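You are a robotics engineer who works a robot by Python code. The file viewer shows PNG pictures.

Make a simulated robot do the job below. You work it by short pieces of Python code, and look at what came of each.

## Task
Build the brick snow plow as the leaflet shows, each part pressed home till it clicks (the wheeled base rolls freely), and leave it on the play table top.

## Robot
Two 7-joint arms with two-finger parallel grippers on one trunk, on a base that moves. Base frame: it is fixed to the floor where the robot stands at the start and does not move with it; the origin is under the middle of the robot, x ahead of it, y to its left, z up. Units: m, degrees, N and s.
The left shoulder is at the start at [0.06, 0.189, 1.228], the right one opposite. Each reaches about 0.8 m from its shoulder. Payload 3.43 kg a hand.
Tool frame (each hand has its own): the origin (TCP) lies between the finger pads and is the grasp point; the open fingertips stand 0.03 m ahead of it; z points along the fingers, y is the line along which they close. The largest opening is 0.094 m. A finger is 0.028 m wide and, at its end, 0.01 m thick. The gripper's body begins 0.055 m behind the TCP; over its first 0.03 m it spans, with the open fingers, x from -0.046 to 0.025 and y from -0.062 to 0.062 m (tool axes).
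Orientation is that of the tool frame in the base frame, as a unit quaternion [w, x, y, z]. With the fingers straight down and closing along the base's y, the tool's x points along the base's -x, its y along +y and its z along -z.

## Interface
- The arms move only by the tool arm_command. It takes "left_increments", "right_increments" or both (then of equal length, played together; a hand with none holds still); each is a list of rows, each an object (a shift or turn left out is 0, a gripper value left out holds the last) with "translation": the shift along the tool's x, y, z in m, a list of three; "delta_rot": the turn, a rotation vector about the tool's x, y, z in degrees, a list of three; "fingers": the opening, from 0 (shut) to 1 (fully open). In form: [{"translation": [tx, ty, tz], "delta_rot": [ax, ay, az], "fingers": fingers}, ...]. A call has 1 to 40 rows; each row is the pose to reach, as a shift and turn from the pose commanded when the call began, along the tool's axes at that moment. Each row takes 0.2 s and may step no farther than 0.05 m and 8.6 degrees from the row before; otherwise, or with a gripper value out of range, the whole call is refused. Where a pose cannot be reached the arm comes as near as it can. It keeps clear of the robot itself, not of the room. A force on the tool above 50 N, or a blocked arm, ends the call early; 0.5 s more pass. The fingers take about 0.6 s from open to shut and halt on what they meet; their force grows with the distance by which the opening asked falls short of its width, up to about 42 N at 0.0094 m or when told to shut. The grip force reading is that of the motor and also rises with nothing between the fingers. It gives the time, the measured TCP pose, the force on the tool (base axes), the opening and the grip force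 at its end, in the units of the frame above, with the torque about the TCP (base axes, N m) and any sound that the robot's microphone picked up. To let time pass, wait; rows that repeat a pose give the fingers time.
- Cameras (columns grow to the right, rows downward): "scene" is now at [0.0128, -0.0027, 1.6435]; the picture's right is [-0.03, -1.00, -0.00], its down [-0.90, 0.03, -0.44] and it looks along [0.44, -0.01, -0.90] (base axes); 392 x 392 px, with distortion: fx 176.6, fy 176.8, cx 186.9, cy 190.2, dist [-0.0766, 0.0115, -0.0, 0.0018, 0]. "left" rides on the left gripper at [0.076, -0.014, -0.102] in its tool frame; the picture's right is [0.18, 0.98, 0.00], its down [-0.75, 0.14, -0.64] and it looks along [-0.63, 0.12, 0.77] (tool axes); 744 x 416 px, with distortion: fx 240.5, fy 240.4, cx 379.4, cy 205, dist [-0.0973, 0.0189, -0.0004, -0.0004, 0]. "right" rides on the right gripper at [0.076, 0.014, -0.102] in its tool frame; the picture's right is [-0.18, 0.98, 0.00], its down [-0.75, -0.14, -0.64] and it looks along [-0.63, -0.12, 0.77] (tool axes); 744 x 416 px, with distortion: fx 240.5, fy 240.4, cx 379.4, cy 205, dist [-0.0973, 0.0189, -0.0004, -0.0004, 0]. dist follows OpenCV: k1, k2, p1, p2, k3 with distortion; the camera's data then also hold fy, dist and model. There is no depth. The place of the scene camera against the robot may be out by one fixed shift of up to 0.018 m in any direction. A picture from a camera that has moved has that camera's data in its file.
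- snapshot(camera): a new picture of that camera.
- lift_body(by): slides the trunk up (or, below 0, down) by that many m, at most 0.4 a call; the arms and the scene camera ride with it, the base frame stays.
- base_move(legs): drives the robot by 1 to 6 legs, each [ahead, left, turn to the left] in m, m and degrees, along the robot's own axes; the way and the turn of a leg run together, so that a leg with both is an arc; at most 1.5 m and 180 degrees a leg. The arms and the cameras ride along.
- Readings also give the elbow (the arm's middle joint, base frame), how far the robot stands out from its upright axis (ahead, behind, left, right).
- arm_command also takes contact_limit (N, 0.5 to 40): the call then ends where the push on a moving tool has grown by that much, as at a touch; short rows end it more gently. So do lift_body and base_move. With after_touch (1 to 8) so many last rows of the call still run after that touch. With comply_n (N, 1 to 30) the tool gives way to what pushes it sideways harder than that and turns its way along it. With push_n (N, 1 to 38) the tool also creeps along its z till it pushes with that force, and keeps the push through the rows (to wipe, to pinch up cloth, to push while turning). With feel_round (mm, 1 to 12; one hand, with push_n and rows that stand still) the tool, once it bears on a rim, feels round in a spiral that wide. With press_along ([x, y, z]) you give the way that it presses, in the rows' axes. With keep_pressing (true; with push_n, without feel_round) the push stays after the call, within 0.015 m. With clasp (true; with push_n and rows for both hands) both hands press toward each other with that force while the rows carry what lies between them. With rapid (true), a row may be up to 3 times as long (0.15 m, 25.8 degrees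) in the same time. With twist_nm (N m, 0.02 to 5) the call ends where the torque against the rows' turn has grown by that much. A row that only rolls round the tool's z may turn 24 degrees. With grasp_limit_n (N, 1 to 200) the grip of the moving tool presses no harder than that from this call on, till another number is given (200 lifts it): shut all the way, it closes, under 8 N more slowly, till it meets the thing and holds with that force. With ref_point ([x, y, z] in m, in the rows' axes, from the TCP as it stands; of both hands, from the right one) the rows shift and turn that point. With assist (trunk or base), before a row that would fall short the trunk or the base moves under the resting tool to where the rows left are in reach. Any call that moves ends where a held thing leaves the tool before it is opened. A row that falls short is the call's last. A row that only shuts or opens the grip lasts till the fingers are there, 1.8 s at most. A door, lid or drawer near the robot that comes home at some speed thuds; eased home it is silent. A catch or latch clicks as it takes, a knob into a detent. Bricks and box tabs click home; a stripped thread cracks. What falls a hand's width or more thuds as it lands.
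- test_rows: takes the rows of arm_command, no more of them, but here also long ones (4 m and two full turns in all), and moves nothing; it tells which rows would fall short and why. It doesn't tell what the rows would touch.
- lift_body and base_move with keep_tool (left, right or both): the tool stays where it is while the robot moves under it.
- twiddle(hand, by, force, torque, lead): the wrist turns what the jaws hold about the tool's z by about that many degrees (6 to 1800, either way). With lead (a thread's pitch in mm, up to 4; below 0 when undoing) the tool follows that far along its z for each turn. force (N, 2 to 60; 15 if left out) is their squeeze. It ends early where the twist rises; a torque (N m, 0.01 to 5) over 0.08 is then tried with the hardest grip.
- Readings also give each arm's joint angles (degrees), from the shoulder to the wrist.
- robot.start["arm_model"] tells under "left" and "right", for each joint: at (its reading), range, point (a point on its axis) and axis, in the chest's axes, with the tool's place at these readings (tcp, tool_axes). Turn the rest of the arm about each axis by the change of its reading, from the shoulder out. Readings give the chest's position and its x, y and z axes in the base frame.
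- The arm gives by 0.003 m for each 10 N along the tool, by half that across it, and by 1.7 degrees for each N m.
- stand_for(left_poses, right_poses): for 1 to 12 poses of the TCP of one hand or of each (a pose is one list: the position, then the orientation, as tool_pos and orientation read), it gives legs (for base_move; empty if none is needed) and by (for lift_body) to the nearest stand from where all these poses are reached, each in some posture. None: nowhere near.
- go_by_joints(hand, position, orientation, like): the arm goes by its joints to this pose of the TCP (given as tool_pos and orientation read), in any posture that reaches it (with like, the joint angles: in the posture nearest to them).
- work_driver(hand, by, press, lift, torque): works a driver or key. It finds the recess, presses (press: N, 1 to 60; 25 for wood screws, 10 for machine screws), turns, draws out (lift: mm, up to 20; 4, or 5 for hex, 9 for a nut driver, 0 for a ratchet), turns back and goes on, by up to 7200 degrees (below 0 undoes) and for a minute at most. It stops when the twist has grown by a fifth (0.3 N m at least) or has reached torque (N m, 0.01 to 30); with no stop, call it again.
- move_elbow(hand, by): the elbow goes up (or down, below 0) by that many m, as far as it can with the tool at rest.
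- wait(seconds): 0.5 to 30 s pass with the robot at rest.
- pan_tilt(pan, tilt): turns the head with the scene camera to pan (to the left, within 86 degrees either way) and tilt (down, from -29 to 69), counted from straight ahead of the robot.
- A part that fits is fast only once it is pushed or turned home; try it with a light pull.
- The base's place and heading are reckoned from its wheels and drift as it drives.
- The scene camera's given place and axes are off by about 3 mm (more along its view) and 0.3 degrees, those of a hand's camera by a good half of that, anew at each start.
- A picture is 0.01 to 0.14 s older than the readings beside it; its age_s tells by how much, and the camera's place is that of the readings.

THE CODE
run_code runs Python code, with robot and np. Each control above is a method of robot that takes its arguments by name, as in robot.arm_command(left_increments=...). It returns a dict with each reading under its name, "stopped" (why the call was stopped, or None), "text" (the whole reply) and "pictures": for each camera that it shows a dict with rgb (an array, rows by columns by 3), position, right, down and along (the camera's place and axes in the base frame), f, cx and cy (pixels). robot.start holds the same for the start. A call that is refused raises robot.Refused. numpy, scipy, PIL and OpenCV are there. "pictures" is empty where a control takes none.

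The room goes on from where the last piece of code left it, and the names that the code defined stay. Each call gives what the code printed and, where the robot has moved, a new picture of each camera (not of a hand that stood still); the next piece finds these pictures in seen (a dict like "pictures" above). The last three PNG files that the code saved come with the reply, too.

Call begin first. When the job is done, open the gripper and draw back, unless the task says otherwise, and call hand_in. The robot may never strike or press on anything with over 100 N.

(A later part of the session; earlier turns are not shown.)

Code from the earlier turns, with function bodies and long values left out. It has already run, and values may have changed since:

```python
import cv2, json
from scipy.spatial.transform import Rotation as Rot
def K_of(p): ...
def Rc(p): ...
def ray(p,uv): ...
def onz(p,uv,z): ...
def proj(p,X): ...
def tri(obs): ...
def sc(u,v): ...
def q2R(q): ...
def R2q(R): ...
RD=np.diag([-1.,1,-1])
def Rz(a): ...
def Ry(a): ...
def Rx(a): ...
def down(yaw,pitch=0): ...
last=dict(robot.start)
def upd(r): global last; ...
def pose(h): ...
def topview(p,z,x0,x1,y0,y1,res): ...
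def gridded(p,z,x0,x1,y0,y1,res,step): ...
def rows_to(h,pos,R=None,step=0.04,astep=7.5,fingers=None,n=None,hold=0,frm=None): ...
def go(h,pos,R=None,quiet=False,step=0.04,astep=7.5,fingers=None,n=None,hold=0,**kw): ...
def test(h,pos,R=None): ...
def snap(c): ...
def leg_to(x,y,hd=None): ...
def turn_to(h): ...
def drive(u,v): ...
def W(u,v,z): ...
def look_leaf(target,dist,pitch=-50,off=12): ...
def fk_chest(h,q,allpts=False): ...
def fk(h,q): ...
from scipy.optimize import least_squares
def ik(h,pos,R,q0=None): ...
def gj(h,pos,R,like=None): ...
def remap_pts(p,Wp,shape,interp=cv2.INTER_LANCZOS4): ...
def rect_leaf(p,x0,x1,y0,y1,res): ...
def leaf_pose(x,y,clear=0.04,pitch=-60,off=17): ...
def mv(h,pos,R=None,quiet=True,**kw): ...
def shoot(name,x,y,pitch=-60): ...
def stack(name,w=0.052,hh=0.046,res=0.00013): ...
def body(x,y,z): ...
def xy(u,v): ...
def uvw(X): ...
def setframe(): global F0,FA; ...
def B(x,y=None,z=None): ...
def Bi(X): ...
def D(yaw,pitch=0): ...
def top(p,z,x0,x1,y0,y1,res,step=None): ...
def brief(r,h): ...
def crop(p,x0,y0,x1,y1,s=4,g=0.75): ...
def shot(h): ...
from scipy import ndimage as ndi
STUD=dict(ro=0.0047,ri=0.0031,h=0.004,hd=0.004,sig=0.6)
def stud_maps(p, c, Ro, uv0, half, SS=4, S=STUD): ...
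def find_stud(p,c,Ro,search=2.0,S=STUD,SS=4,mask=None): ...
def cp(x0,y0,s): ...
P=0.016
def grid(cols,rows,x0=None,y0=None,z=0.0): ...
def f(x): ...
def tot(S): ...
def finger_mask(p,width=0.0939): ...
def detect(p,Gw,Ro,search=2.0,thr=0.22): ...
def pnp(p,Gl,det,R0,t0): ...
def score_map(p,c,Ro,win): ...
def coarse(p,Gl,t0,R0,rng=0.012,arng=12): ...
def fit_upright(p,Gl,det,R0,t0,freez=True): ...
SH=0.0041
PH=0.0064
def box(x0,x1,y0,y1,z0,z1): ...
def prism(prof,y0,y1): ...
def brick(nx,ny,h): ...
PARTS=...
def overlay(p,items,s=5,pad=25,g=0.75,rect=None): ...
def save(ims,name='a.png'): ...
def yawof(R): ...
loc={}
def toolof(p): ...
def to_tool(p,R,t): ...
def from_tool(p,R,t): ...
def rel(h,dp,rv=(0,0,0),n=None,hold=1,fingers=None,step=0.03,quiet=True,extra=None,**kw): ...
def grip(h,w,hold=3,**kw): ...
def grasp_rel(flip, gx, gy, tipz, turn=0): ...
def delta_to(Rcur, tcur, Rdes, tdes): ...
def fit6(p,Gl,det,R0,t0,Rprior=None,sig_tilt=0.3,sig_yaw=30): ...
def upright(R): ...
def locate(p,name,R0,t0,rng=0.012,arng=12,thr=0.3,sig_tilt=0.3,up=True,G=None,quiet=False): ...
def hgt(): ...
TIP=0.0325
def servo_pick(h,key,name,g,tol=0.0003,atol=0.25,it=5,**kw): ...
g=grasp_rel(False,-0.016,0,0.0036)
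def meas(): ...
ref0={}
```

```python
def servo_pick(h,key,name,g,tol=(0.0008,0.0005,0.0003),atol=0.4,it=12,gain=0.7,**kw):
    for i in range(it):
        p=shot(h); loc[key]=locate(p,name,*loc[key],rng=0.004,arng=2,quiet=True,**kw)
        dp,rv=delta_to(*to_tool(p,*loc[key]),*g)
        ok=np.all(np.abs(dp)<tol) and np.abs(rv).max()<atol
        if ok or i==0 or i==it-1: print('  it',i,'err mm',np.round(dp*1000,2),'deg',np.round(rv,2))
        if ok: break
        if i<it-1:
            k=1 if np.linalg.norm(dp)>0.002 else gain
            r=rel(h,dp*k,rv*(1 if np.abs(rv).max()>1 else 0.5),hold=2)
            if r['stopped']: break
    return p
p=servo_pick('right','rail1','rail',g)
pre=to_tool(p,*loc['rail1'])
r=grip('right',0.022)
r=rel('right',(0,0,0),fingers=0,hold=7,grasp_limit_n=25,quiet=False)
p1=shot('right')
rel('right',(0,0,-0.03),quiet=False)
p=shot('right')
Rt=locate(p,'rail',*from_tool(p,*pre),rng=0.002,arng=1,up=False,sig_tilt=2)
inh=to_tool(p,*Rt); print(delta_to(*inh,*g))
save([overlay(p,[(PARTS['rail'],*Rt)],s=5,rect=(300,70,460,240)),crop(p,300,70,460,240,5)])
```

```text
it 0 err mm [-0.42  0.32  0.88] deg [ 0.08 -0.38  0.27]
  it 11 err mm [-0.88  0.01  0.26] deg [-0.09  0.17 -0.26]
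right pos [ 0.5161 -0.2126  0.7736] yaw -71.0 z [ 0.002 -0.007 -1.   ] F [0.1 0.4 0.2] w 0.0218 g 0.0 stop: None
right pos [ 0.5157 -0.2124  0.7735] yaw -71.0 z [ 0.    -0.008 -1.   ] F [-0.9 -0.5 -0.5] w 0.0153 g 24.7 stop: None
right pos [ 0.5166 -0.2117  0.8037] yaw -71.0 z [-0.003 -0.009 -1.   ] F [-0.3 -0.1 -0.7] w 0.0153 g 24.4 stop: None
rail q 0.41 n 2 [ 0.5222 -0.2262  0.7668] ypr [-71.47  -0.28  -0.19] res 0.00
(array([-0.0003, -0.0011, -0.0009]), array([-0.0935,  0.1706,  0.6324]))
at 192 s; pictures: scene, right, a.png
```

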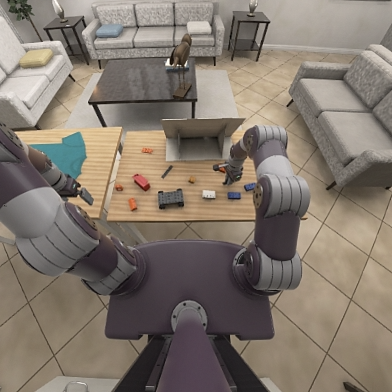

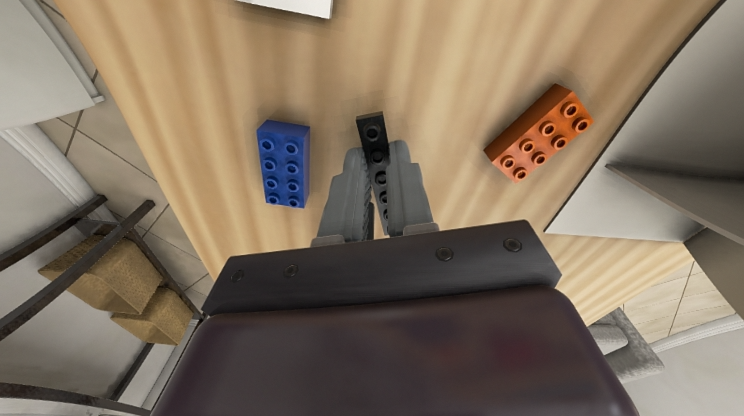

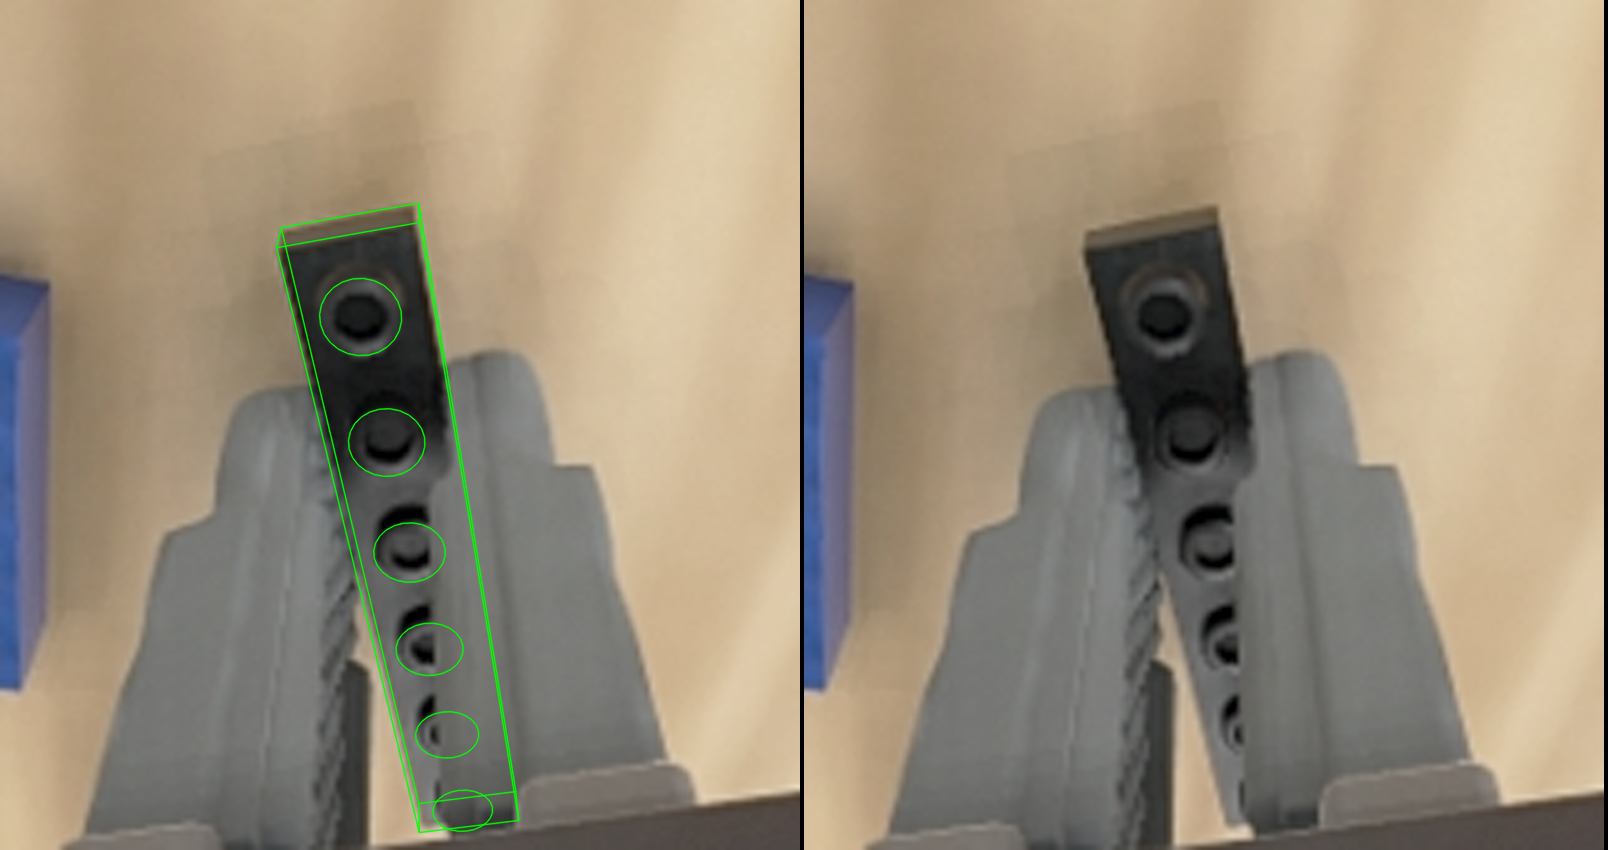

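```python
YOFF={'right':-0.0010,'left':0.0}
def fmask(p,w,margin=1):
    tp,tR=toolof(p); m=np.zeros((416,744),'u1'); yo=YOFF[p['hand']]
    for s in(-1,1):
        for (hx,th,z0,z1) in [(0.0105,0.010,0.012,TIP),(0.014,0.014,-0.05,0.0135)]:
            c=np.array([[x,yo+s*y,z] for x in(-hx,hx) for y in(w/2,w/2+th) for z in(z0,z1)])
            cv2.fillConvexPoly(m,cv2.convexHull(np.round(proj(p,c@tR.T+tp)).astype('i4')),1)
    body_=[(200,300),(215,268),(228,252),(528,217),(570,270),(660,416),(140,416)] if p['hand']=='right' else [(170,262),(195,218),(228,215),(545,250),(570,310),(640,416),(100,416)]
    cv2.fillPoly(m,[np.array(body_,'i4')],1)
    return cv2.dilate(m,np.ones((2*margin+1,)*2,'u1'))>0
def find_stud(p,c,Ro,search=2.0,S=STUD,SS=4):
    uv=proj(p,c)
    if not(8<uv[0]<735 and 6<uv[1]<405): return None
    sc=np.linalg.norm(proj(p,c+Ro[:,0]*0.001)-uv),np.linalg.norm(proj(p,c+Ro[:,1]*0.001)-uv)
    half=int(max(sc)*10+search+2); uv0=np.round(uv).astype(int)
    M,reg=stud_maps(p,c,Ro,uv0,half,SS,S)
    if 'gray' not in p: p['gray']=p['rgb'].astype('f4').mean(2)
    gi=np.arange(-half,half+1); GU,GV=np.meshgrid(gi,gi)
    valid=(GU+uv0[0]>=0)&(GU+uv0[0]<744)&(GV+uv0[1]>=0)&(GV+uv0[1]<416)
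    if 'occ' in p: valid&=~p['occ'][np.clip(GV+uv0[1],0,415),np.clip(GU+uv0[0],0,743)]
    r_=reg[SS//2::SS,SS//2::SS]; frac=(r_&valid).sum()/r_.sum()
    if frac<0.5: return None
    def cost(sh,fixed=None):
        su=(GU-sh[0]+half+0.5)*SS-0.5; sv=(GV-sh[1]+half+0.5)*SS-0.5
        if fixed is None:
            iu=np.clip(np.round(su).astype(int),0,reg.shape[1]-1); iv=np.clip(np.round(sv).astype(int),0,reg.shape[0]-1)
            m=reg[iv,iu]&valid; A=M[iv[m],iu[m]]
        else:
            m=fixed; A=np.stack([ndi.map_coordinates(M[...,i],[sv[m],su[m]],order=1,mode='nearest') for i in range(M.shape[-1])],-1)
        if m.sum()<25: return 9,m
        y=p['gray'][GV[m]+uv0[1],GU[m]+uv0[0]]; y=y-y.mean()
        A=A.astype('f8'); co=np.linalg.solve(A.T@A+0.02*np.eye(A.shape[1]),A.T@y); res=y-A@co
        sc_=(res**2).sum()/((y**2).sum()+1e-6)
        if co[1]<co[3]: sc_+=0.3
        return sc_,m
    gs=np.arange(-search,search+.01,0.5)
    best=min(((cost((a,b))[0],a,b) for a in gs for b in gs))
    sh=np.array(best[1:]); m=cost(sh)[1]
    for st in (0.3,0.15):
        pts=[(a,b) for a in(-st,0,st) for b in(-st,0,st)]
        cs=np.array([cost(sh+np.array(q),m)[0] for q in pts]); P_=np.array(pts)
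        co=np.linalg.lstsq(np.c_[np.ones(9),P_,P_**2,P_[:,0]*P_[:,1]],cs,rcond=None)[0]
        H=np.array([[2*co[3],co[5]],[co[5],2*co[4]]])
        if np.all(np.linalg.eigvalsh(H)>0): sh=sh+np.clip(-np.linalg.solve(H,co[1:3]),-1.5*st,1.5*st)
        else: sh=sh+P_[cs.argmin()]
    return uv+sh,cost(sh,m)[0]
_shot=shot
def shot(h):
    p=_shot(h); p['w']=last[h+'_gripper_width']; p['occ']=fmask(p,p['w']); return p
def inhand(p,name,prior,sig=(0.3,2.0,0.3,1.0,0.5,2.0),thr=0.35,G=None,search=2.5,quiet=False):
    # prior: pose in the tool frame; sig: mm and degrees along the tool's axes
    Gm=PARTS[name]['G'] if G is None else G; R0,t0=prior; x=np.zeros(6)
    def ps(x): return from_tool(p,Rot.from_rotvec(x[3:],degrees=True).as_matrix()@R0,t0+x[:3]/1000)
    for sr in (search,1.0):
        R,t=ps(x); det=detect(p,Gm@R.T+t,R,search=sr,thr=thr); idx=[d[0] for d in det]; uv=np.array([d[1] for d in det])
        if not det: print('no studs'); return prior
        def f(x):
            R,t=ps(x); e=(proj(p,Gm[idx]@R.T+t)-uv).ravel()/0.12
            return np.r_[np.sign(e)*np.sqrt(4*np.log1p(e**2/4)),x/np.array(sig)]
        x=least_squares(f,x).x
    R,t=ps(x)
    if not quiet: print('in hand: studs',idx,'shift',np.round(x,2),'res',np.round(np.linalg.norm(proj(p,Gm[idx]@R.T+t)-uv,axis=1),2))
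    return to_tool(p,R,t)
p=shot('right')
inh=inhand(p,'rail',pre); print(delta_to(*inh,*g))
q=dict(p); q['rgb']=p['rgb'].copy(); q['rgb'][p['occ']]//=2
save([overlay(p,[(PARTS['rail'],*from_tool(p,*inh))],s=5,rect=(300,70,460,240)),crop(q,300,70,460,240,5)])
```

```text
in hand: studs [0, 1, 2, 3, 4] shift [-0.02 -1.18 -0.19 -0.05 -0.27  0.44] res [0.12 1.07 0.33 0.18 0.13]
(array([-0.0007, -0.0011,  0.0001]), array([-0.1482, -0.1056,  0.1857]))
at 192 s; pictures: a.png
```

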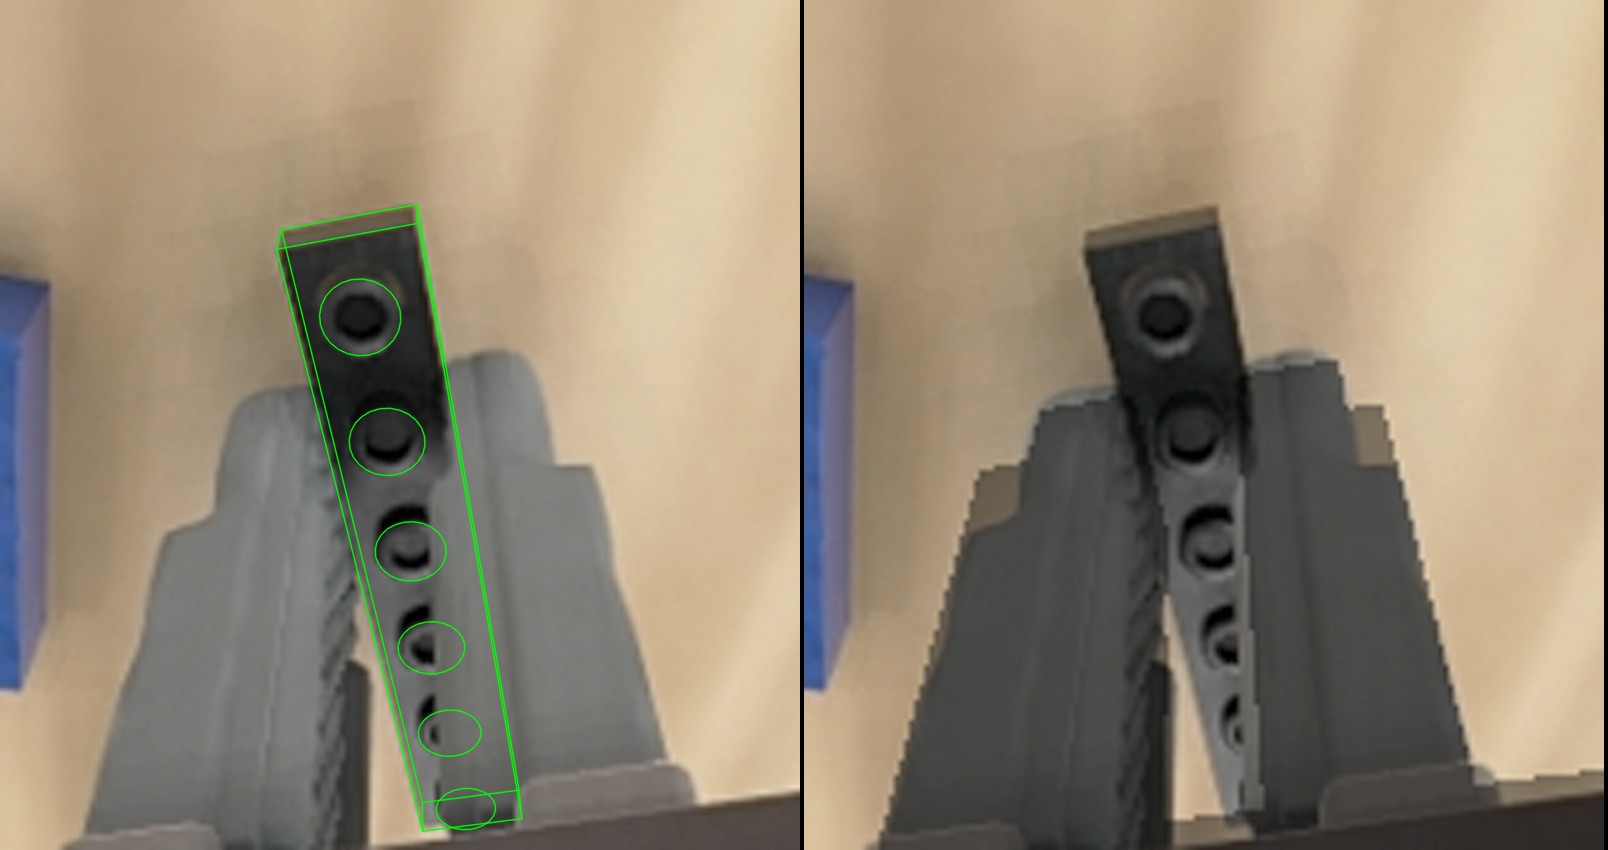

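```python
from scipy.spatial import ConvexHull, cKDTree
def fmask(p,w,margin=1):
    tp,tR=toolof(p); m=np.zeros((416,744),'u1'); yo=YOFF[p['hand']]
    for s in(-1,1):
        for (hx,th,z0,z1,i0) in [(0.012,0.010,0.012,TIP,0.0),(0.0155,0.014,-0.05,0.010,0.0008)]:
            c=np.array([[x,yo+s*y,z] for x in(-hx,hx) for y in(w/2-i0,w/2+th) for z in(z0,z1)])
            cv2.fillConvexPoly(m,cv2.convexHull(np.round(proj(p,c@tR.T+tp)).astype('i4')),1)
    body_=[(200,300),(215,268),(228,252),(528,217),(570,270),(660,416),(140,416)] if p['hand']=='right' else [(170,262),(195,218),(228,215),(545,250),(570,310),(640,416),(100,416)]
    cv2.fillPoly(m,[np.array(body_,'i4')],1)
    return cv2.dilate(m,np.ones((2*margin+1,)*2,'u1'))>0
def edge_samples(p,m,R,t,shrink=0.0001,sp=0.002):
    V=np.array([e for ee in m['E'] for e in ee]); cam=R.T@(p['position']-t)
    hulls=[ConvexHull(v).equations for v in m.get('H',[V])]
    X=[];Tn=[];ID=[]
    for k,(a,b) in enumerate(m['E']):
        L=np.linalg.norm(b-a); n=max(1,int(L/sp))
        for s in (np.arange(n)+0.5)/n: X.append(a+(b-a)*s); Tn.append((b-a)/L); ID.append(k)
    X=np.array(X);Tn=np.array(Tn);ID=np.array(ID); d=cam-X; d/=np.linalg.norm(d,axis=1)[:,None]
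    vis=np.ones(len(X),bool)
    for s in np.r_[0.0005,0.001,np.arange(0.002,0.07,0.0015)]:
        Y=X+d*s
        for eq in hulls: vis&=((Y@eq[:,:3].T+eq[:,3]).max(1)>-1e-6)
        for g_ in m['G']: vis&=~((np.linalg.norm(Y[:,:2]-g_[:2],axis=1)<0.0058)&(Y[:,2]<g_[2]+0.001)&(Y[:,2]>g_[2]-SH))
    X,Tn,ID=X[vis],Tn[vis],ID[vis]
    X=X-np.c_[np.sign(X[:,:2])*shrink,np.zeros(len(X))]
    uv=proj(p,X@R.T+t); tn=proj(p,(X+Tn*0.0005)@R.T+t)-uv; tn/=np.linalg.norm(tn,axis=1)[:,None]+1e-9
    keep=(uv[:,0]>4)&(uv[:,0]<739)&(uv[:,1]>4)&(uv[:,1]<411)
    tr=cKDTree(uv)
    for i,nb in enumerate(tr.query_ball_point(uv,2.8)):
        if np.any(ID[nb]!=ID[i]): keep[i]=False
    if 'occ' in p:
        oc=cv2.dilate(p['occ'].astype('u1'),np.ones((3,3),'u1'))>0
        keep&=~oc[np.clip(np.round(uv[:,1]).astype(int),0,415),np.clip(np.round(uv[:,0]).astype(int),0,743)]
    return X[keep],uv[keep],np.c_[-tn[keep,1],tn[keep,0]]
def edge_meas(p,m,R,t,sr=1.5,minc=8):
    X,uv,nn=edge_samples(p,m,R,t)
    if len(X)==0: return X,uv,nn
    if 'lin' not in p: p['lin']=[ndi.spline_filter(p['rgb'][...,c].astype('f4'),3) for c in range(3)]
    s=np.arange(-sr-0.6,sr+0.61,0.1); prof=0
    tn=np.c_[nn[:,1],-nn[:,0]]
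    for o in(-1,0,1):
        q=uv[:,None]+nn[:,None]*s[None,:,None]+tn[:,None]*o
        prof=prof+np.stack([ndi.map_coordinates(c,[q[...,1],q[...,0]],order=3,prefilter=False,mode='nearest') for c in p['lin']],-1)/3
    gr=np.linalg.norm(prof[:,12:]-prof[:,:-12],axis=-1); ss=s[6:-6]; j=gr.argmax(1)
    ok=(j>0)&(j<len(ss)-1)&(gr.max(1)>minc)
    return X[ok],(uv+nn*ss[j][:,None])[ok],nn[ok]
def inhand(p,name,prior,sig=(0.3,2.0,0.3,1.0,0.5,2.0),thr=0.35,search=2.5,quiet=False,esig=0.35):
    m=PARTS[name]; Gm=m['G']; R0,t0=prior; x=np.zeros(6)
    def ps(x): return from_tool(p,Rot.from_rotvec(x[3:],degrees=True).as_matrix()@R0,t0+x[:3]/1000)
    rob=lambda e:np.sign(e)*np.sqrt(4*np.log1p(e**2/4))
    for k,sr in enumerate((search,1.5,1.0)):
        R,t=ps(x); det=detect(p,Gm@R.T+t,R,search=sr,thr=thr) if len(Gm) else []; idx=[d[0] for d in det]; uv=np.array([d[1] for d in det]).reshape(-1,2)
        X,eu,nn=edge_meas(p,m,R,t,sr=sr)
        def parts(x):
            R,t=ps(x)
            return ((proj(p,Gm[idx]@R.T+t)-uv) if idx else np.zeros((0,2))),(((proj(p,X@R.T+t)-eu)*nn).sum(1) if len(X) else np.zeros(0))
        def f(x):
            a,b=parts(x); return np.r_[rob(a.ravel()/0.12),rob(b/esig),x/np.array(sig)]
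        x=least_squares(f,x).x
    a,b=parts(x)
    if not quiet: print('  fit',name,': studs',idx,'shift',np.round(x,2),'res',np.round(np.linalg.norm(a,axis=1),2),'edges',len(b),'%.2f'%(np.median(np.abs(b)) if len(b) else 0))
    return to_tool(p,*ps(x))
p=shot('right')
inh=inhand(p,'rail',pre); print(delta_to(*inh,*g))
inh2=inhand(p,'rail',pre,sig=(3,3,3,1,3,3)); print(delta_to(*inh2,*g))
save([overlay(p,[(PARTS['rail'],*from_tool(p,*inh))],s=5,rect=(300,70,460,240))])
```

```text
fit rail : studs [0, 1, 2, 3] shift [-0.04 -1.19 -0.1   0.35 -0.32  0.47] res [0.06 0.68 0.06 0.13] edges 39 0.09
(array([-0.0007, -0.0008,  0.0002]), array([ 0.2559, -0.1496,  0.2101]))
  fit rail : studs [0, 1, 2, 3] shift [-0.14 -1.2  -0.05  0.36 -0.54  0.43] res [0.07 0.69 0.07 0.09] edges 38 0.09
(array([-0.0007, -0.0008,  0.0004]), array([ 0.2623, -0.3678,  0.1704]))
at 192 s; pictures: a.png
```

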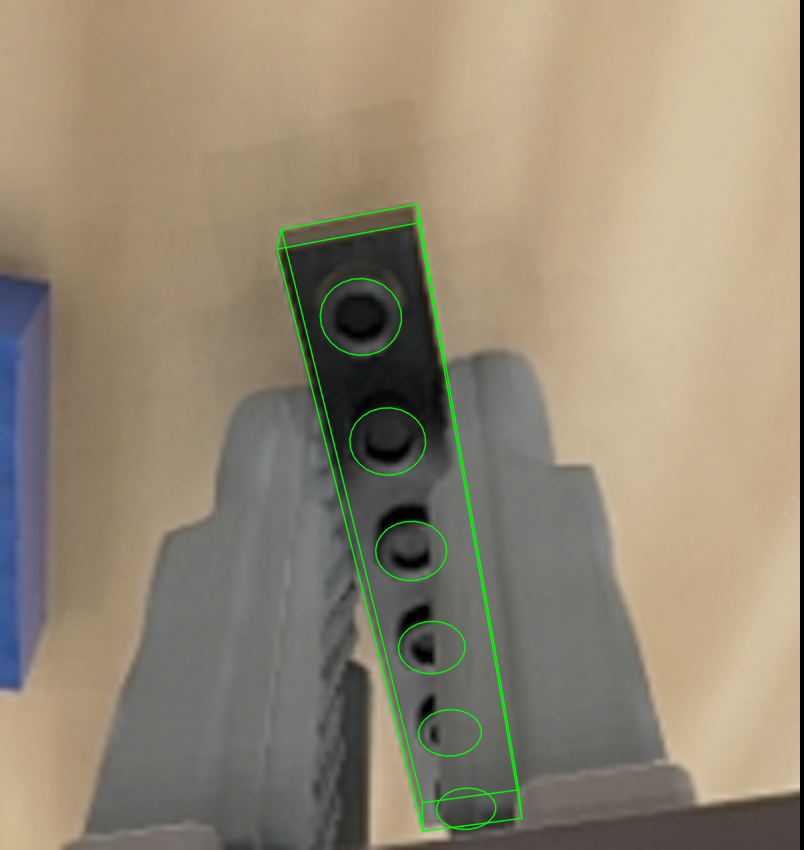

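```python
YOFF['right']=-0.0009
loc['car']=(Rz(FA-81.8),B(0.4272,0.0904,0.7735-SH))
placed=[]   # (name, R, t) in the car frame
def hullmask(p,m,R,t,mask):
    for V in m.get('H',[np.array([e for ee in m['E'] for e in ee])]):
        cv2.fillConvexPoly(mask,cv2.convexHull(np.round(proj(p,V@R.T+t)).astype('i4')),1)
    for g_ in m['G']:
        V=np.array([[np.cos(a)*0.0048,np.sin(a)*0.0048,z] for a in np.arange(8)*np.pi/4 for z in(0,-SH)])+g_
        cv2.fillConvexPoly(mask,cv2.convexHull(np.round(proj(p,V@R.T+t)).astype('i4')),1)
def car_studs(p,R,t):
    # studs of the assembly that the camera can see
    bodies=[('car',np.eye(3),np.zeros(3))]+placed
    G=np.vstack([PARTS[n]['G']@Rp.T+tp for n,Rp,tp in bodies]); cam=R.T@(p['position']-t); keep=np.ones(len(G),bool)
    for n,Rp,tp in placed:
        m=PARTS[n]
        for V in m.get('H',[np.array([e for ee in m['E'] for e in ee])]):
            eq=ConvexHull(V@Rp.T+tp).equations
            for o in [(0,0),(1,0),(-1,0),(0,1),(0,-1)]:
                X=G+np.r_[np.array(o)*0.0058,0]; d=cam-X; d/=np.linalg.norm(d,axis=1)[:,None]
                for s in np.arange(0,0.1,0.002): keep&=((X+d*s)@eq[:,:3].T+eq[:,3]).max(1)>0
    return G[keep]
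def see_car(p,held=None,rng=0.003,arng=1,quiet=True,sig_tilt=1.0):
    q=dict(p); mk=np.zeros((416,744),'u1')
    if held: hullmask(p,PARTS[held[0]],*from_tool(p,*held[1]),mk)
    q['occ']=p['occ']|(cv2.dilate(mk,np.ones((3,3),'u1'))>0)
    R,t=loc['car']; R=upright(R); G=car_studs(p,R,t); uv=np.round(proj(p,G@R.T+t)).astype(int)
    ins=(uv[:,0]>8)&(uv[:,0]<735)&(uv[:,1]>6)&(uv[:,1]<405); G,uv=G[ins],uv[ins]
    G=G[~q['occ'][uv[:,1],uv[:,0]]]
    loc['car']=locate(q,'car',R,t,rng=rng,arng=arng,G=G,thr=0.25,sig_tilt=sig_tilt,quiet=quiet)
    return loc['car']
def in_car(p,Rt):
    R,t=loc['car']; return R.T@Rt[0],R.T@(Rt[1]-t)
def report(p,name,inh,tg,tag=''):
    Rp,tp=in_car(p,from_tool(p,*inh)); e=(tp-tg[1])*1000; a=Rot.from_matrix(Rp@tg[0].T).as_rotvec(degrees=True)
    print(tag,'part-target mm',np.round(e,2),'deg',np.round(a,2),'car',Bi(loc['car'][1]),'%.1f'%yawof(loc['car'][0]))
    return e,a
def tool_for(tg,inh,hz):
    R,t=loc['car']; Rw=R@tg[0]; tw=R@(tg[1]+[0,0,hz])+t
    Rt=Rw@inh[0].T; return tw-Rt@inh[1],Rt
def servo_place(h,name,inh,tg,hz,tol=(0.35,0.3,0.5),atol=(0.4,0.3,0.25),it=14,gain=0.7,rng=0.004,zgain=1.0):
    for i in range(it):
        p=shot(h); see_car(p,(name,inh),rng=rng,arng=2 if i==0 else 1)
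        Rp,tp=in_car(p,from_tool(p,*inh)); e=(tp-tg[1]-[0,0,hz])*1000; a=Rot.from_matrix(Rp@tg[0].T).as_rotvec(degrees=True)
        ok=np.all(np.abs(e)<tol) and np.all(np.abs(a)<atol)
        if ok or i==0 or i==it-1: report(p,name,inh,tg,'  it %d'%i)
        if ok or i==it-1: break
        tt,Rt=tool_for(tg,inh,hz); t0,R0=toolof(p)
        dp=R0.T@(tt-t0); rv=Rot.from_matrix(R0.T@Rt).as_rotvec(degrees=True)
        k=1 if np.linalg.norm(dp)>0.002 else gain
        r=rel(h,dp*k,rv*k,hold=2)
        if r['stopped']: break
    return p
def show(p,name,inh,s=4,rect=None,fn='a.png'):
    R,t=loc['car']; items=[(PARTS[name],*from_tool(p,*inh)),(PARTS['car'],R,t)]
    save([overlay(p,items,s=s,rect=rect)],fn)
tg=(np.eye(3),np.array([3*P,-1.5*P,0]))
tt,Rt=tool_for(tg,inh,0.025)
p0,R0=pose('right'); mv('right',np.r_[p0[:2],0.86],R0)
mv('right',np.r_[tt[:2],0.86],Rt); mv('right',tt,Rt,hold=1)
p=shot('right'); see_car(p,('rail',inh),rng=0.006,arng=2,quiet=False)
inh=inhand(p,'rail',inh,sig=(0.3,0.3,0.2,0.3,0.3,0.3))
p=servo_place('right','rail',inh,tg,0.0056)
show(p,'rail',inh)
```

```text
car q 0.63 n 21 [0.4271 0.0914 0.7688] ypr [-81.8   -0.18  -0.37] res 0.06
  fit rail : studs [0] shift [ 0.04  0.04  0.01  0.02 -0.03 -0.04] res [0.01] edges 34 0.09
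  it 0 part-target mm [ 0.39  2.13 25.74] deg [0.45 0.55 0.16] car [0.4271 0.0914 0.7688] -81.8
  it 10 part-target mm [-0.02 -0.09  5.65] deg [ 0.34 -0.02  0.05] car [0.4266 0.0911 0.7672] -81.9
at 203 s; pictures: scene, right, a.png
```

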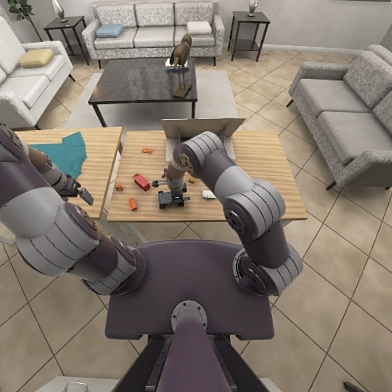

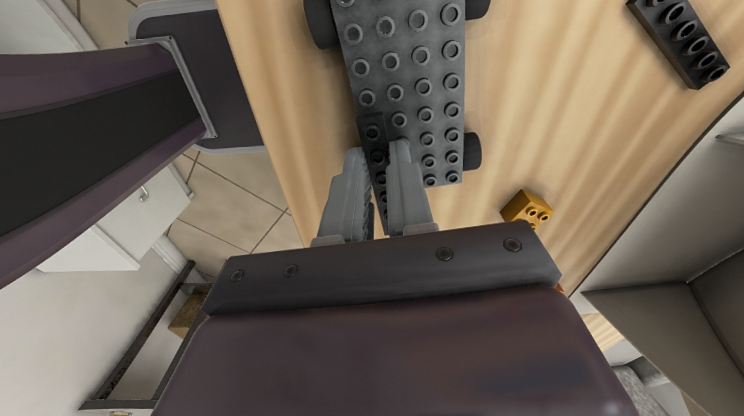

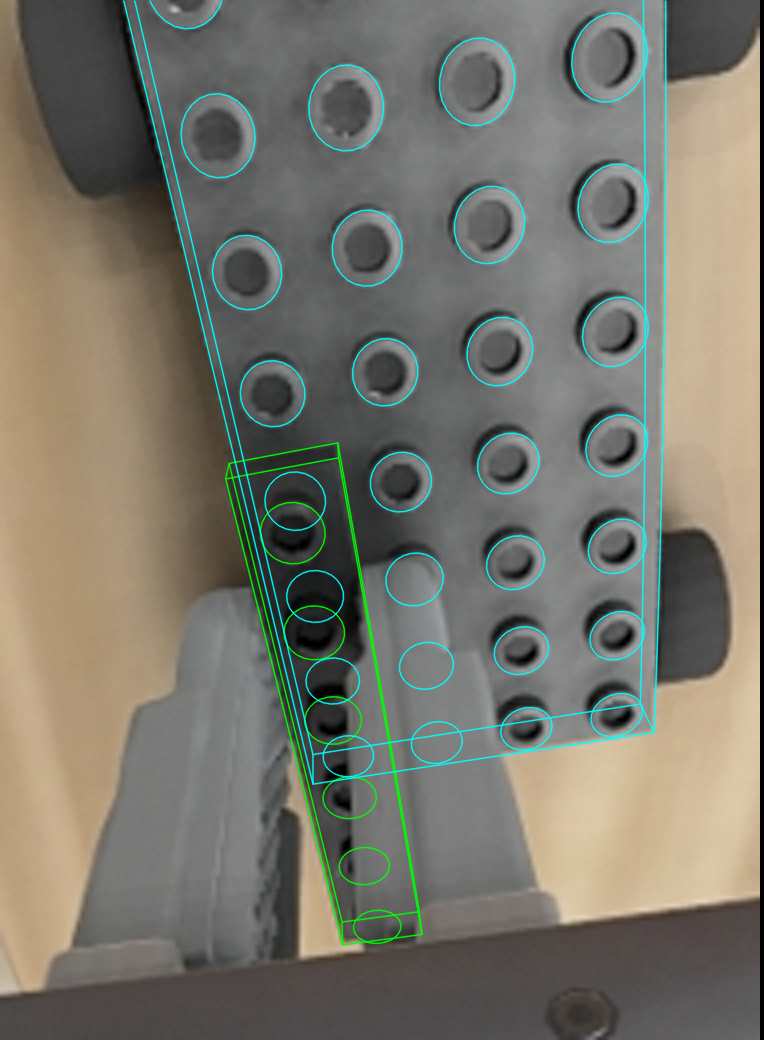

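```python
def stepdown(h,name,inh,tg,dz,hold=3,**kw):
    r=rel(h,(0,0,dz),hold=hold,**kw); p=shot(h); see_car(p,(name,inh))
    F=loc['car'][0].T@np.array(r[h+'_contact_force']); Tq=loc['car'][0].T@np.array(r[h+'_wrist_torque'])
    e,a=report(p,name,inh,tg,'F %s T %s'%(np.round(F,1),np.round(Tq,2)))
    return r,p,e,F
for i in range(4):
    r,p,e,F=stepdown('right','rail',inh,tg,0.0015)
    if F[2]>6 or 'click' in r['text']: break
print(r['text'])
```

```text
F [-0.5  0.   0. ] T [-0.02 -0.02  0.01] part-target mm [ 0.18 -0.2   4.67] deg [ 0.44 -0.09  0.07] car [0.4269 0.091  0.7688] -81.8
F [0.  0.5 1.1] T [-0.01 -0.06 -0.02] part-target mm [ 0.74 -0.03  2.45] deg [ 0.32 -0.04  0.15] car [0.4271 0.0898 0.769 ] -81.9
F [ 0.1 -2.5  5.1] T [-0.05 -0.02 -0.03] part-target mm [0.77 0.04 1.99] deg [ 0.3  -0.07  0.15] car [0.4271 0.0895 0.769 ] -82.0
F [-0.8 -2.   8.3] T [-0.04 -0.08 -0.04] part-target mm [0.76 0.03 1.69] deg [ 0.32 -0.06  0.11] car [0.4264 0.0924 0.7694] -81.9
clock: 206.1
left_tool_pos: [0.1341, 0.3042, 1.0003]
left_orientation: [-0.001, -0.131, 0.991, 0.0]
left_contact_force: [0.5, 0.8, 0.1]
left_mean force: [-0.16, 0.04, -0.07]
left_wrist_torque: [0.0, 0.01, -0.01]
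left_gripper_width: 0.0939
left_grasp_force: 0.0
left_joint angles: [44.1, 10.3, 22.6, 110.7, -0.1, 36.4, -44.0]
left_elbow: [0.0383, 0.142, 1.4057]
right_tool_pos: [0.3322, -0.0223, 0.8087]
right_orientation: [0.002, 0.551, 0.834, 0.003]
right_contact_force: [-2.1, 0.0, 8.3]
right_mean force: [-1.73, -0.7, 8.72]
right_wrist_torque: [-0.09, 0.01, -0.04]
right_gripper_width: 0.0153
right_grasp_force: 24.3
right_joint angles: [-35.2, 45.7, 31.6, 77.8, -0.6, 24.4, 117.7]
right_elbow: [0.2351, -0.1342, 1.2433]
right joints allow a turn about the tool's z of: [50.0, -290.0]
trunk travel left (down, up): [-0.704, 0.286]
robot x, y, heading: [-0.0465, -0.1808, 14.8]
stands out: [0.459, 0.261, 0.483, 0.279]
chest position: [-0.044, -0.1792, 1.1325]
chest axes: [[0.9659, 0.2591, -0.0004], [-0.2591, 0.9659, -0.0013], [0.0001, 0.0014, 1.0]]
head pan, tilt: [0.0, 60.0]
at 206 s; pictures: scene, right
```

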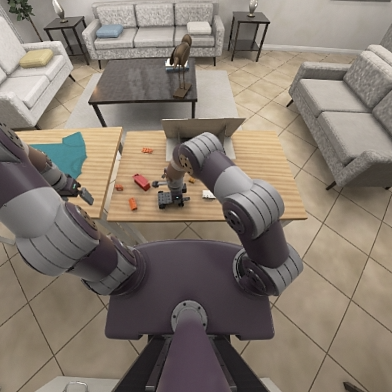

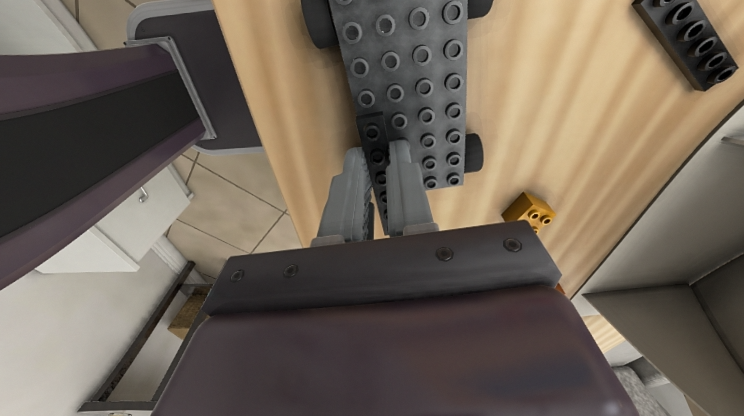

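```python
i2=inhand(p,'rail',inh,sig=(0.5,0.5,1.5,0.5,1,0.5)); report(p,'rail',i2,tg)
for i in range(4):
    r,p,e,F=stepdown('right','rail',inh,tg,0.0015)
    i2=inhand(p,'rail',inh,sig=(0.5,0.5,1.5,0.5,1,0.5)); report(p,'rail',i2,tg)
    if F[2]>22 or 'click' in r['text']: break
show(p,'rail',i2,s=6,rect=(320,60,480,240))
```

```text
fit rail : studs [0] shift [-0.11 -0.06  0.33  0.07  0.09  0.  ] res [0.09] edges 37 0.10
 part-target mm [ 0.87 -0.02  1.36] deg [0.24 0.03 0.11] car [0.4264 0.0924 0.7694] -81.9
F [ 0.2 -1.   8. ] T [-0.05 -0.01 -0.02] part-target mm [0.75 0.03 1.65] deg [ 0.33 -0.04  0.11] car [0.4264 0.0924 0.7693] -81.9
  fit rail : studs [0] shift [-0.12 -0.05  0.28  0.09  0.03  0.01] res [0.09] edges 38 0.10
 part-target mm [ 0.87 -0.02  1.37] deg [ 0.24 -0.01  0.11] car [0.4264 0.0924 0.7693] -81.9
F [-0.2 -1.9 11.7] T [-0.04 -0.   -0.04] part-target mm [0.74 0.02 1.32] deg [0.33 0.02 0.11] car [0.4263 0.0928 0.7693] -81.9
  fit rail : studs [0] shift [-0.14 -0.07  0.39  0.08  0.1   0.02] res [0.1] edges 39 0.10
 part-target mm [ 0.88 -0.04  0.93] deg [0.24 0.13 0.09] car [0.4263 0.0928 0.7693] -81.9
F [ 0.7 -2.  13.1] T [ 0.08 -0.08 -0.05] part-target mm [ 0.75  0.03 -0.03] deg [ 0.61 -0.09  0.08] car [0.4273 0.0921 0.7684] -81.8
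  fit rail : studs [0] shift [-0.15 -0.07  0.39  0.07  0.05  0.03] res [0.09] edges 39 0.09
 part-target mm [ 0.89 -0.04 -0.42] deg [ 0.55 -0.04  0.05] car [0.4273 0.0921 0.7684] -81.8
F [-0.1 -1.4 16.3] T [ 0.06  0.04 -0.03] part-target mm [ 0.74  0.04 -0.02] deg [ 0.7  -0.08  0.07] car [0.4265 0.0914 0.7692] -81.9
  fit rail : studs [0] shift [-0.17 -0.06  0.34  0.08 -0.03  0.  ] res [0.1] edges 39 0.10
 part-target mm [ 0.91 -0.02 -0.36] deg [ 0.62 -0.11  0.07] car [0.4265 0.0914 0.7692] -81.9
at 210 s; pictures: scene, a.png
```

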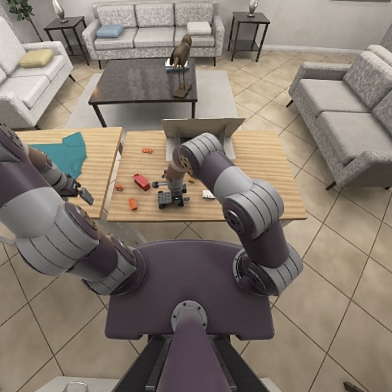

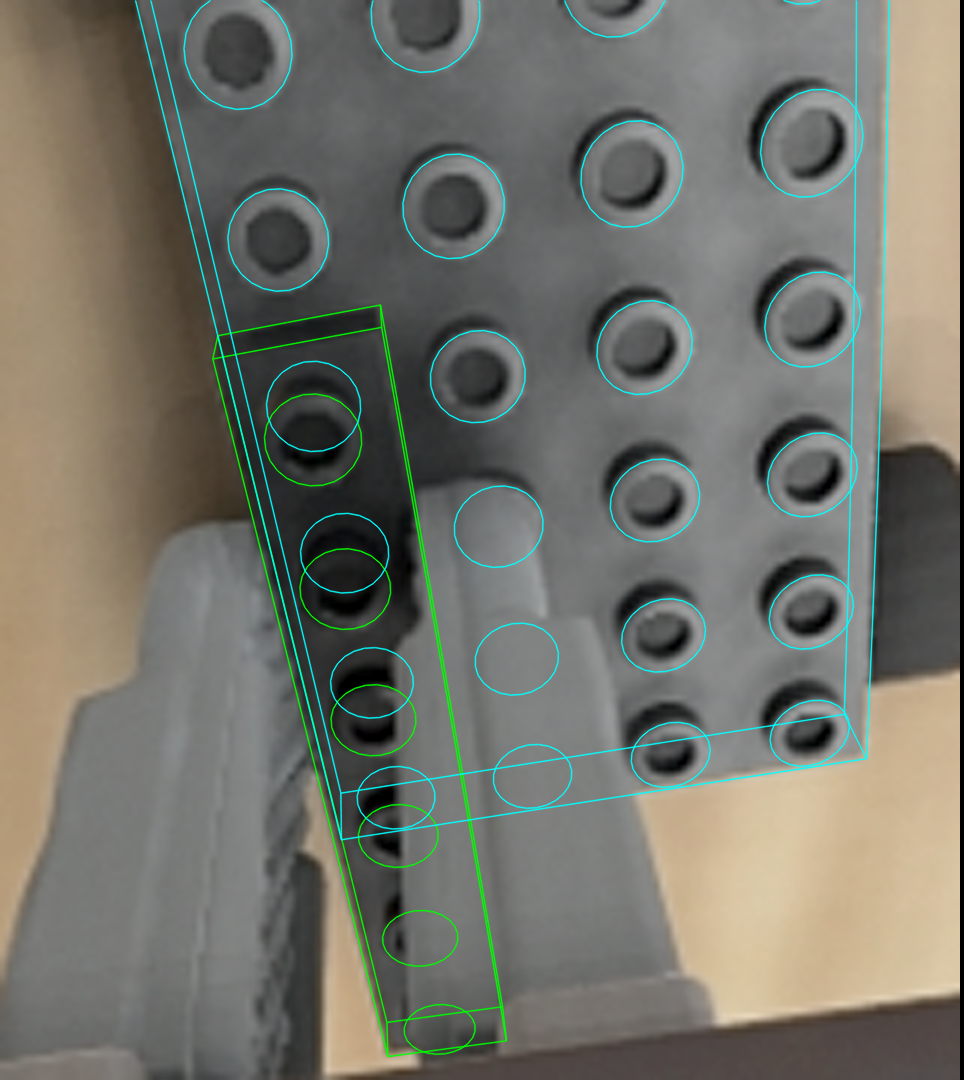

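```python
def sounds(r): return [l for l in r['text'].split('\n') if not any(l.startswith(k) for k in ('clock','left_','right_','trunk travel','robot x','stands out','chest','head pan')) and 'joints allow' not in l]
_rel=rel
def rel(h,*a,**k):
    r=_rel(h,*a,**k)
    s=sounds(r)
    if s and k.get('quiet',True) and not r['stopped'] and 'click' not in r['text']: print('   >>',s)
    return r
r=rel('right',(0,0,-0.004),hold=3,quiet=False)
r=grip('right',0.024)
r=rel('right',(0,0,-0.012),hold=1,quiet=False)
r=grip('right',0.06)
p=shot('right')
def check(p,name,tg,sig=(1.5,1.5,1.5,1,1,1)):
    see_car(p,(name,to_tool(p,loc['car'][0]@tg[0],loc['car'][0]@tg[1]+loc['car'][1])))
    R,t=loc['car']; est=inhand(p,name,to_tool(p,R@tg[0],R@tg[1]+t),sig=sig); report(p,name,est,tg,'CHECK'); return est
est=check(p,'rail',tg); show(p,'rail',est,s=6,rect=(320,60,480,240))
```

```text
right pos [0.4071 0.0573 0.8057] yaw -81.7 z [ 0.013  0.004 -1.   ] F [-1.6 -0.8  9.8] w 0.0153 g 24.6 stop: None
right pos [0.4067 0.0577 0.8066] yaw -81.5 z [ 0.011 -0.001 -1.   ] F [ 0.  -0.3  1. ] w 0.0237 g 0.1 stop: None
right pos [0.4079 0.0556 0.8146] yaw -81.6 z [ 0.003 -0.    -1.   ] F [ 0.5 -0.2 -0.6] w 0.0238 g 0.0 stop: None
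right pos [0.4066 0.0549 0.8158] yaw -81.6 z [ 0.001 -0.001 -1.   ] F [ 0.5 -0.8 -0.2] w 0.0601 g 0.1 stop: None
  fit rail : studs [0, 1, 2, 3, 4, 5] shift [-0.72 -0.14  0.03 -0.05 -0.03 -0.  ] res [0.2  0.07 0.1  0.08 0.04 0.23] edges 59 0.11
CHECK part-target mm [ 0.72 -0.14 -0.03] deg [ 0.05 -0.03  0.  ] car [0.4278 0.093  0.7685] -81.7
at 214 s; pictures: scene, right, a.png
```

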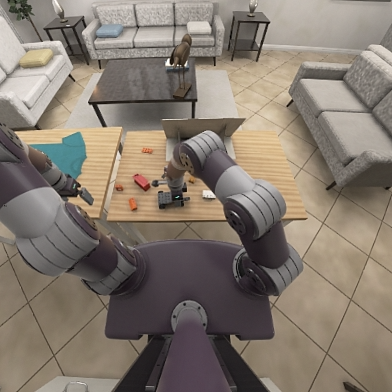

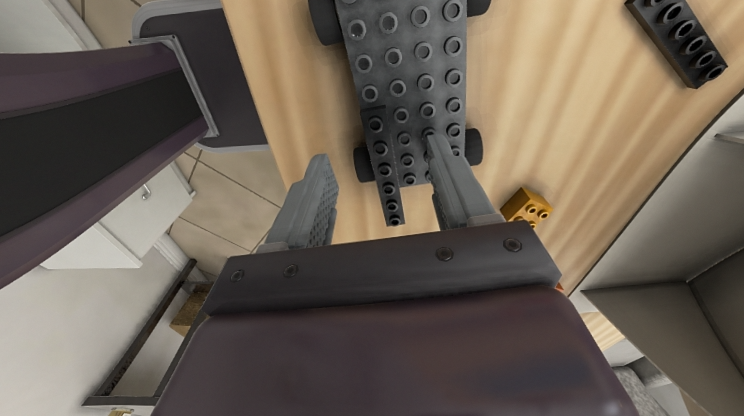

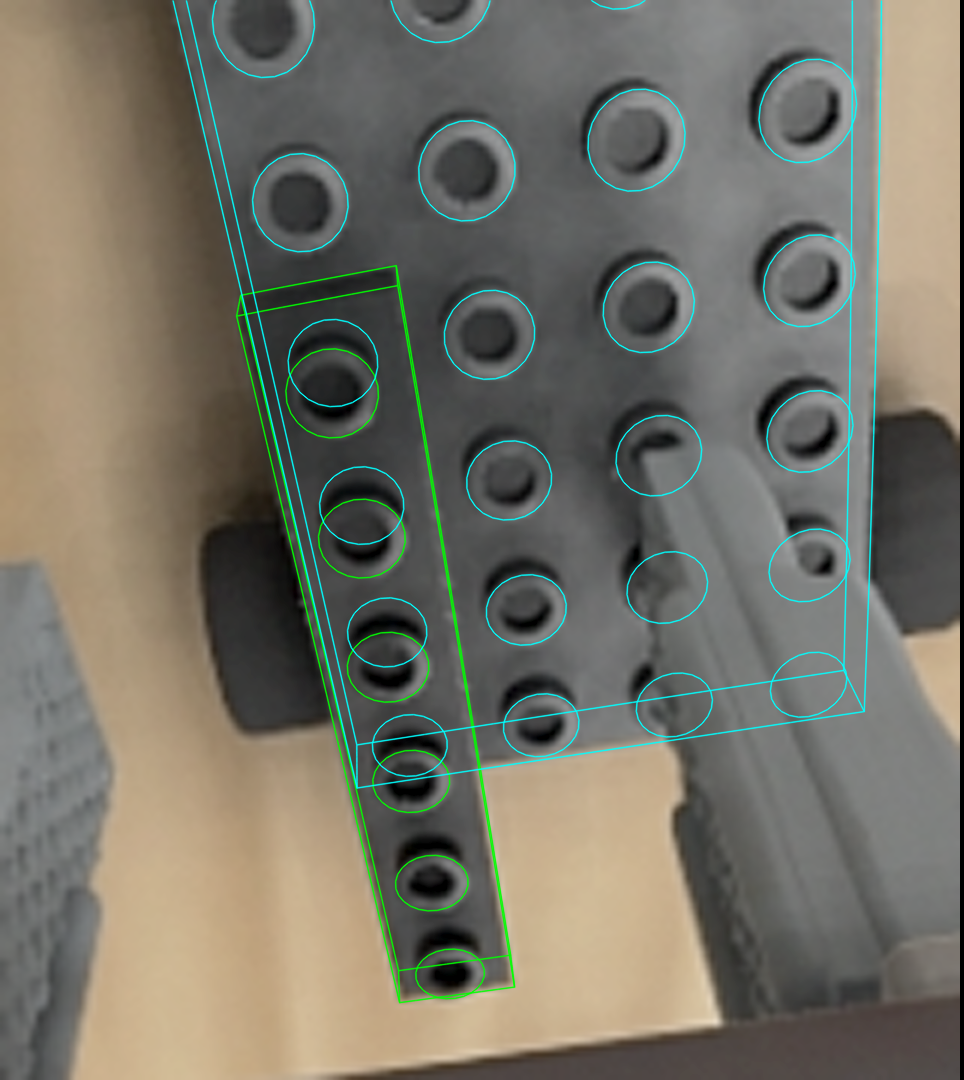

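```python
LOG=[]
def upd(r):
    last.update({k:v for k,v in r.items()})
    s=[l for l in sounds(r) if not l.startswith('stopped in row')]
    if s: LOG.append((r.get('clock'),s)); print('   ## t=%s'%r.get('clock'),s)
    return r
rel=_rel
def brief(r,h):
    p,R=pose(h); Rb=Rz(-FA)@R
    yaw=np.degrees(np.arctan2(-Rb[1,0],-Rb[0,0]))
    print(h,'pos',Bi(p),'yaw %.1f'%yaw,'z',np.round(Rb[:,2],3),'F',np.round(Rz(-FA)@np.array(r.get(h+'_contact_force')),1),'w',r.get(h+'_gripper_width'),'g',r.get(h+'_grasp_force'),'stop:',(r['stopped'] or '')[:110])
def tool_at_car(h,x,y,ztip,turn=0):
    R,t=loc['car']; R=upright(R); Rt=R@Rz(turn)@RD
    return R@np.array([x,y,ztip+TIP])+t-Rt[:,1]*YOFF[h],Rt
def rel_to(h,p,tt,Rt,**kw):
    t0,R0=toolof(p); return rel(h,R0.T@(tt-t0),Rot.from_matrix(R0.T@Rt).as_rotvec(degrees=True),**kw)
def tip_in_car(p):
    t0,R0=toolof(p); R,t=loc['car']; return np.round(R.T@(t0+R0@[0,YOFF[p['hand']],TIP]-t)*1000,2)
placed.append(('rail',np.eye(3),tg[1]+[0.0007,0,0]))
rel('right',(0,0,-0.004)); grip('right',0.0,hold=4,grasp_limit_n=10)
for i in range(2):
    p=shot('right'); see_car(p); print(tip_in_car(p))
    rel_to('right',p,*tool_at_car('right',2*P,-1.5*P,PH+SH+0.002),hold=2)
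p=shot('right'); see_car(p); print(tip_in_car(p))
for i in range(8):
    r=rel('right',(0,0,0.002),hold=2); p=shot('right'); see_car(p); print(r['right_mean force'],tip_in_car(p))
    if r['right_mean force'][2]>26: break
```

```text
right pos [0.408  0.0554 0.8188] yaw -81.7 z [ 0.004  0.001 -1.   ] F [-0.7 -0.3  0.4] w 0.0 g 0.1 stop: 
[ 33.84 -25.7   17.26]
[ 31.67 -23.94  12.91]
[ 32.03 -22.68  11.82]
[-1.01, -0.15, 4.69] [ 32.25 -22.94  11.55]
[-2.39, -1.12, 9.13] [ 32.24 -22.71  11.52]
   ## t=222.9 ['heard: click']
right pos [0.4103 0.0566 0.813 ] yaw -82.2 z [ 0.     0.006 -1.   ] F [-3.5 -1.1 12. ] w 0.0 g 1.5 stop: 
[-3.33, -1.6, 12.09] [ 32.21 -22.71  10.39]
[-3.93, -1.44, 15.88] [ 32.19 -22.74  10.18]
[-2.76, -1.03, 20.94] [ 32.2  -22.73  10.18]
[-3.18, -1.34, 23.19] [ 32.2  -22.73  10.17]
[-3.6, -1.56, 28.2] [ 32.2  -22.73  10.14]
at 226 s; pictures: scene, right
```

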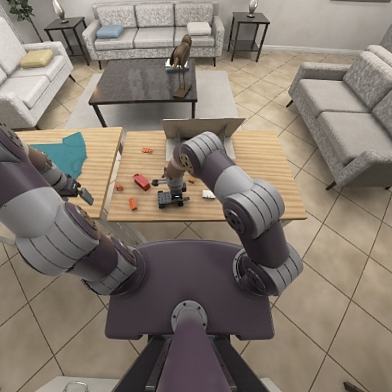

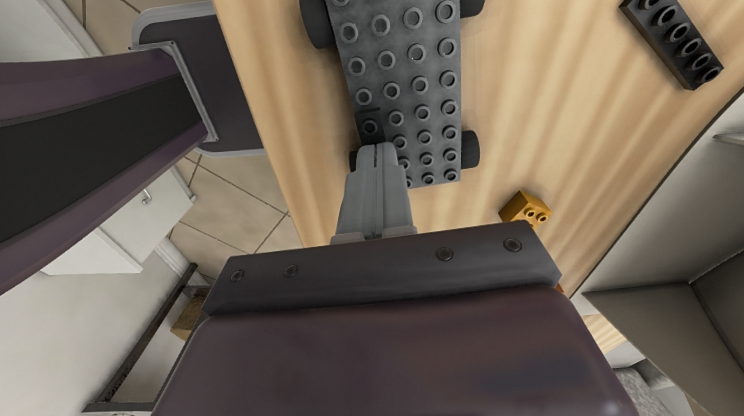

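```python
rel('right',(0,0,-0.016),n=3,quiet=False); grip('right',0.06)
p=shot('right'); placed.pop()
est=check(p,'rail',tg); est=check(p,'rail',tg,sig=(5,5,5,1,3,3)); show(p,'rail',est,s=6,rect=(320,60,480,240))
```

```text
right pos [0.4086 0.0575 0.8161] yaw -82.1 z [ 0.002  0.004 -1.   ] F [ 0.1 -0.7  0.2] w 0.0 g 0.0 stop: 
right pos [0.4083 0.0573 0.8155] yaw -82.1 z [-0.001  0.001 -1.   ] F [-0.1  0.7  0.2] w 0.0602 g 0.0 stop: 
  fit rail : studs [0, 1, 2, 3, 4, 5] shift [-0.56 -0.22  0.8   0.49 -0.18  0.09] res [0.26 0.1  0.06 0.06 0.05 0.25] edges 58 0.18
CHECK part-target mm [ 0.55 -0.22 -0.8 ] deg [-0.49 -0.18 -0.08] car [0.4279 0.0927 0.7703] -81.7
  fit rail : studs [0, 1, 2, 3, 4, 5] shift [-0.59 -0.24  0.83  0.6  -0.2   0.08] res [0.25 0.09 0.07 0.06 0.05 0.25] edges 58 0.20
CHECK part-target mm [ 0.58 -0.24 -0.84] deg [-0.6  -0.2  -0.07] car [0.4279 0.0927 0.7703] -81.7
at 228 s; pictures: scene, right, a.png
```

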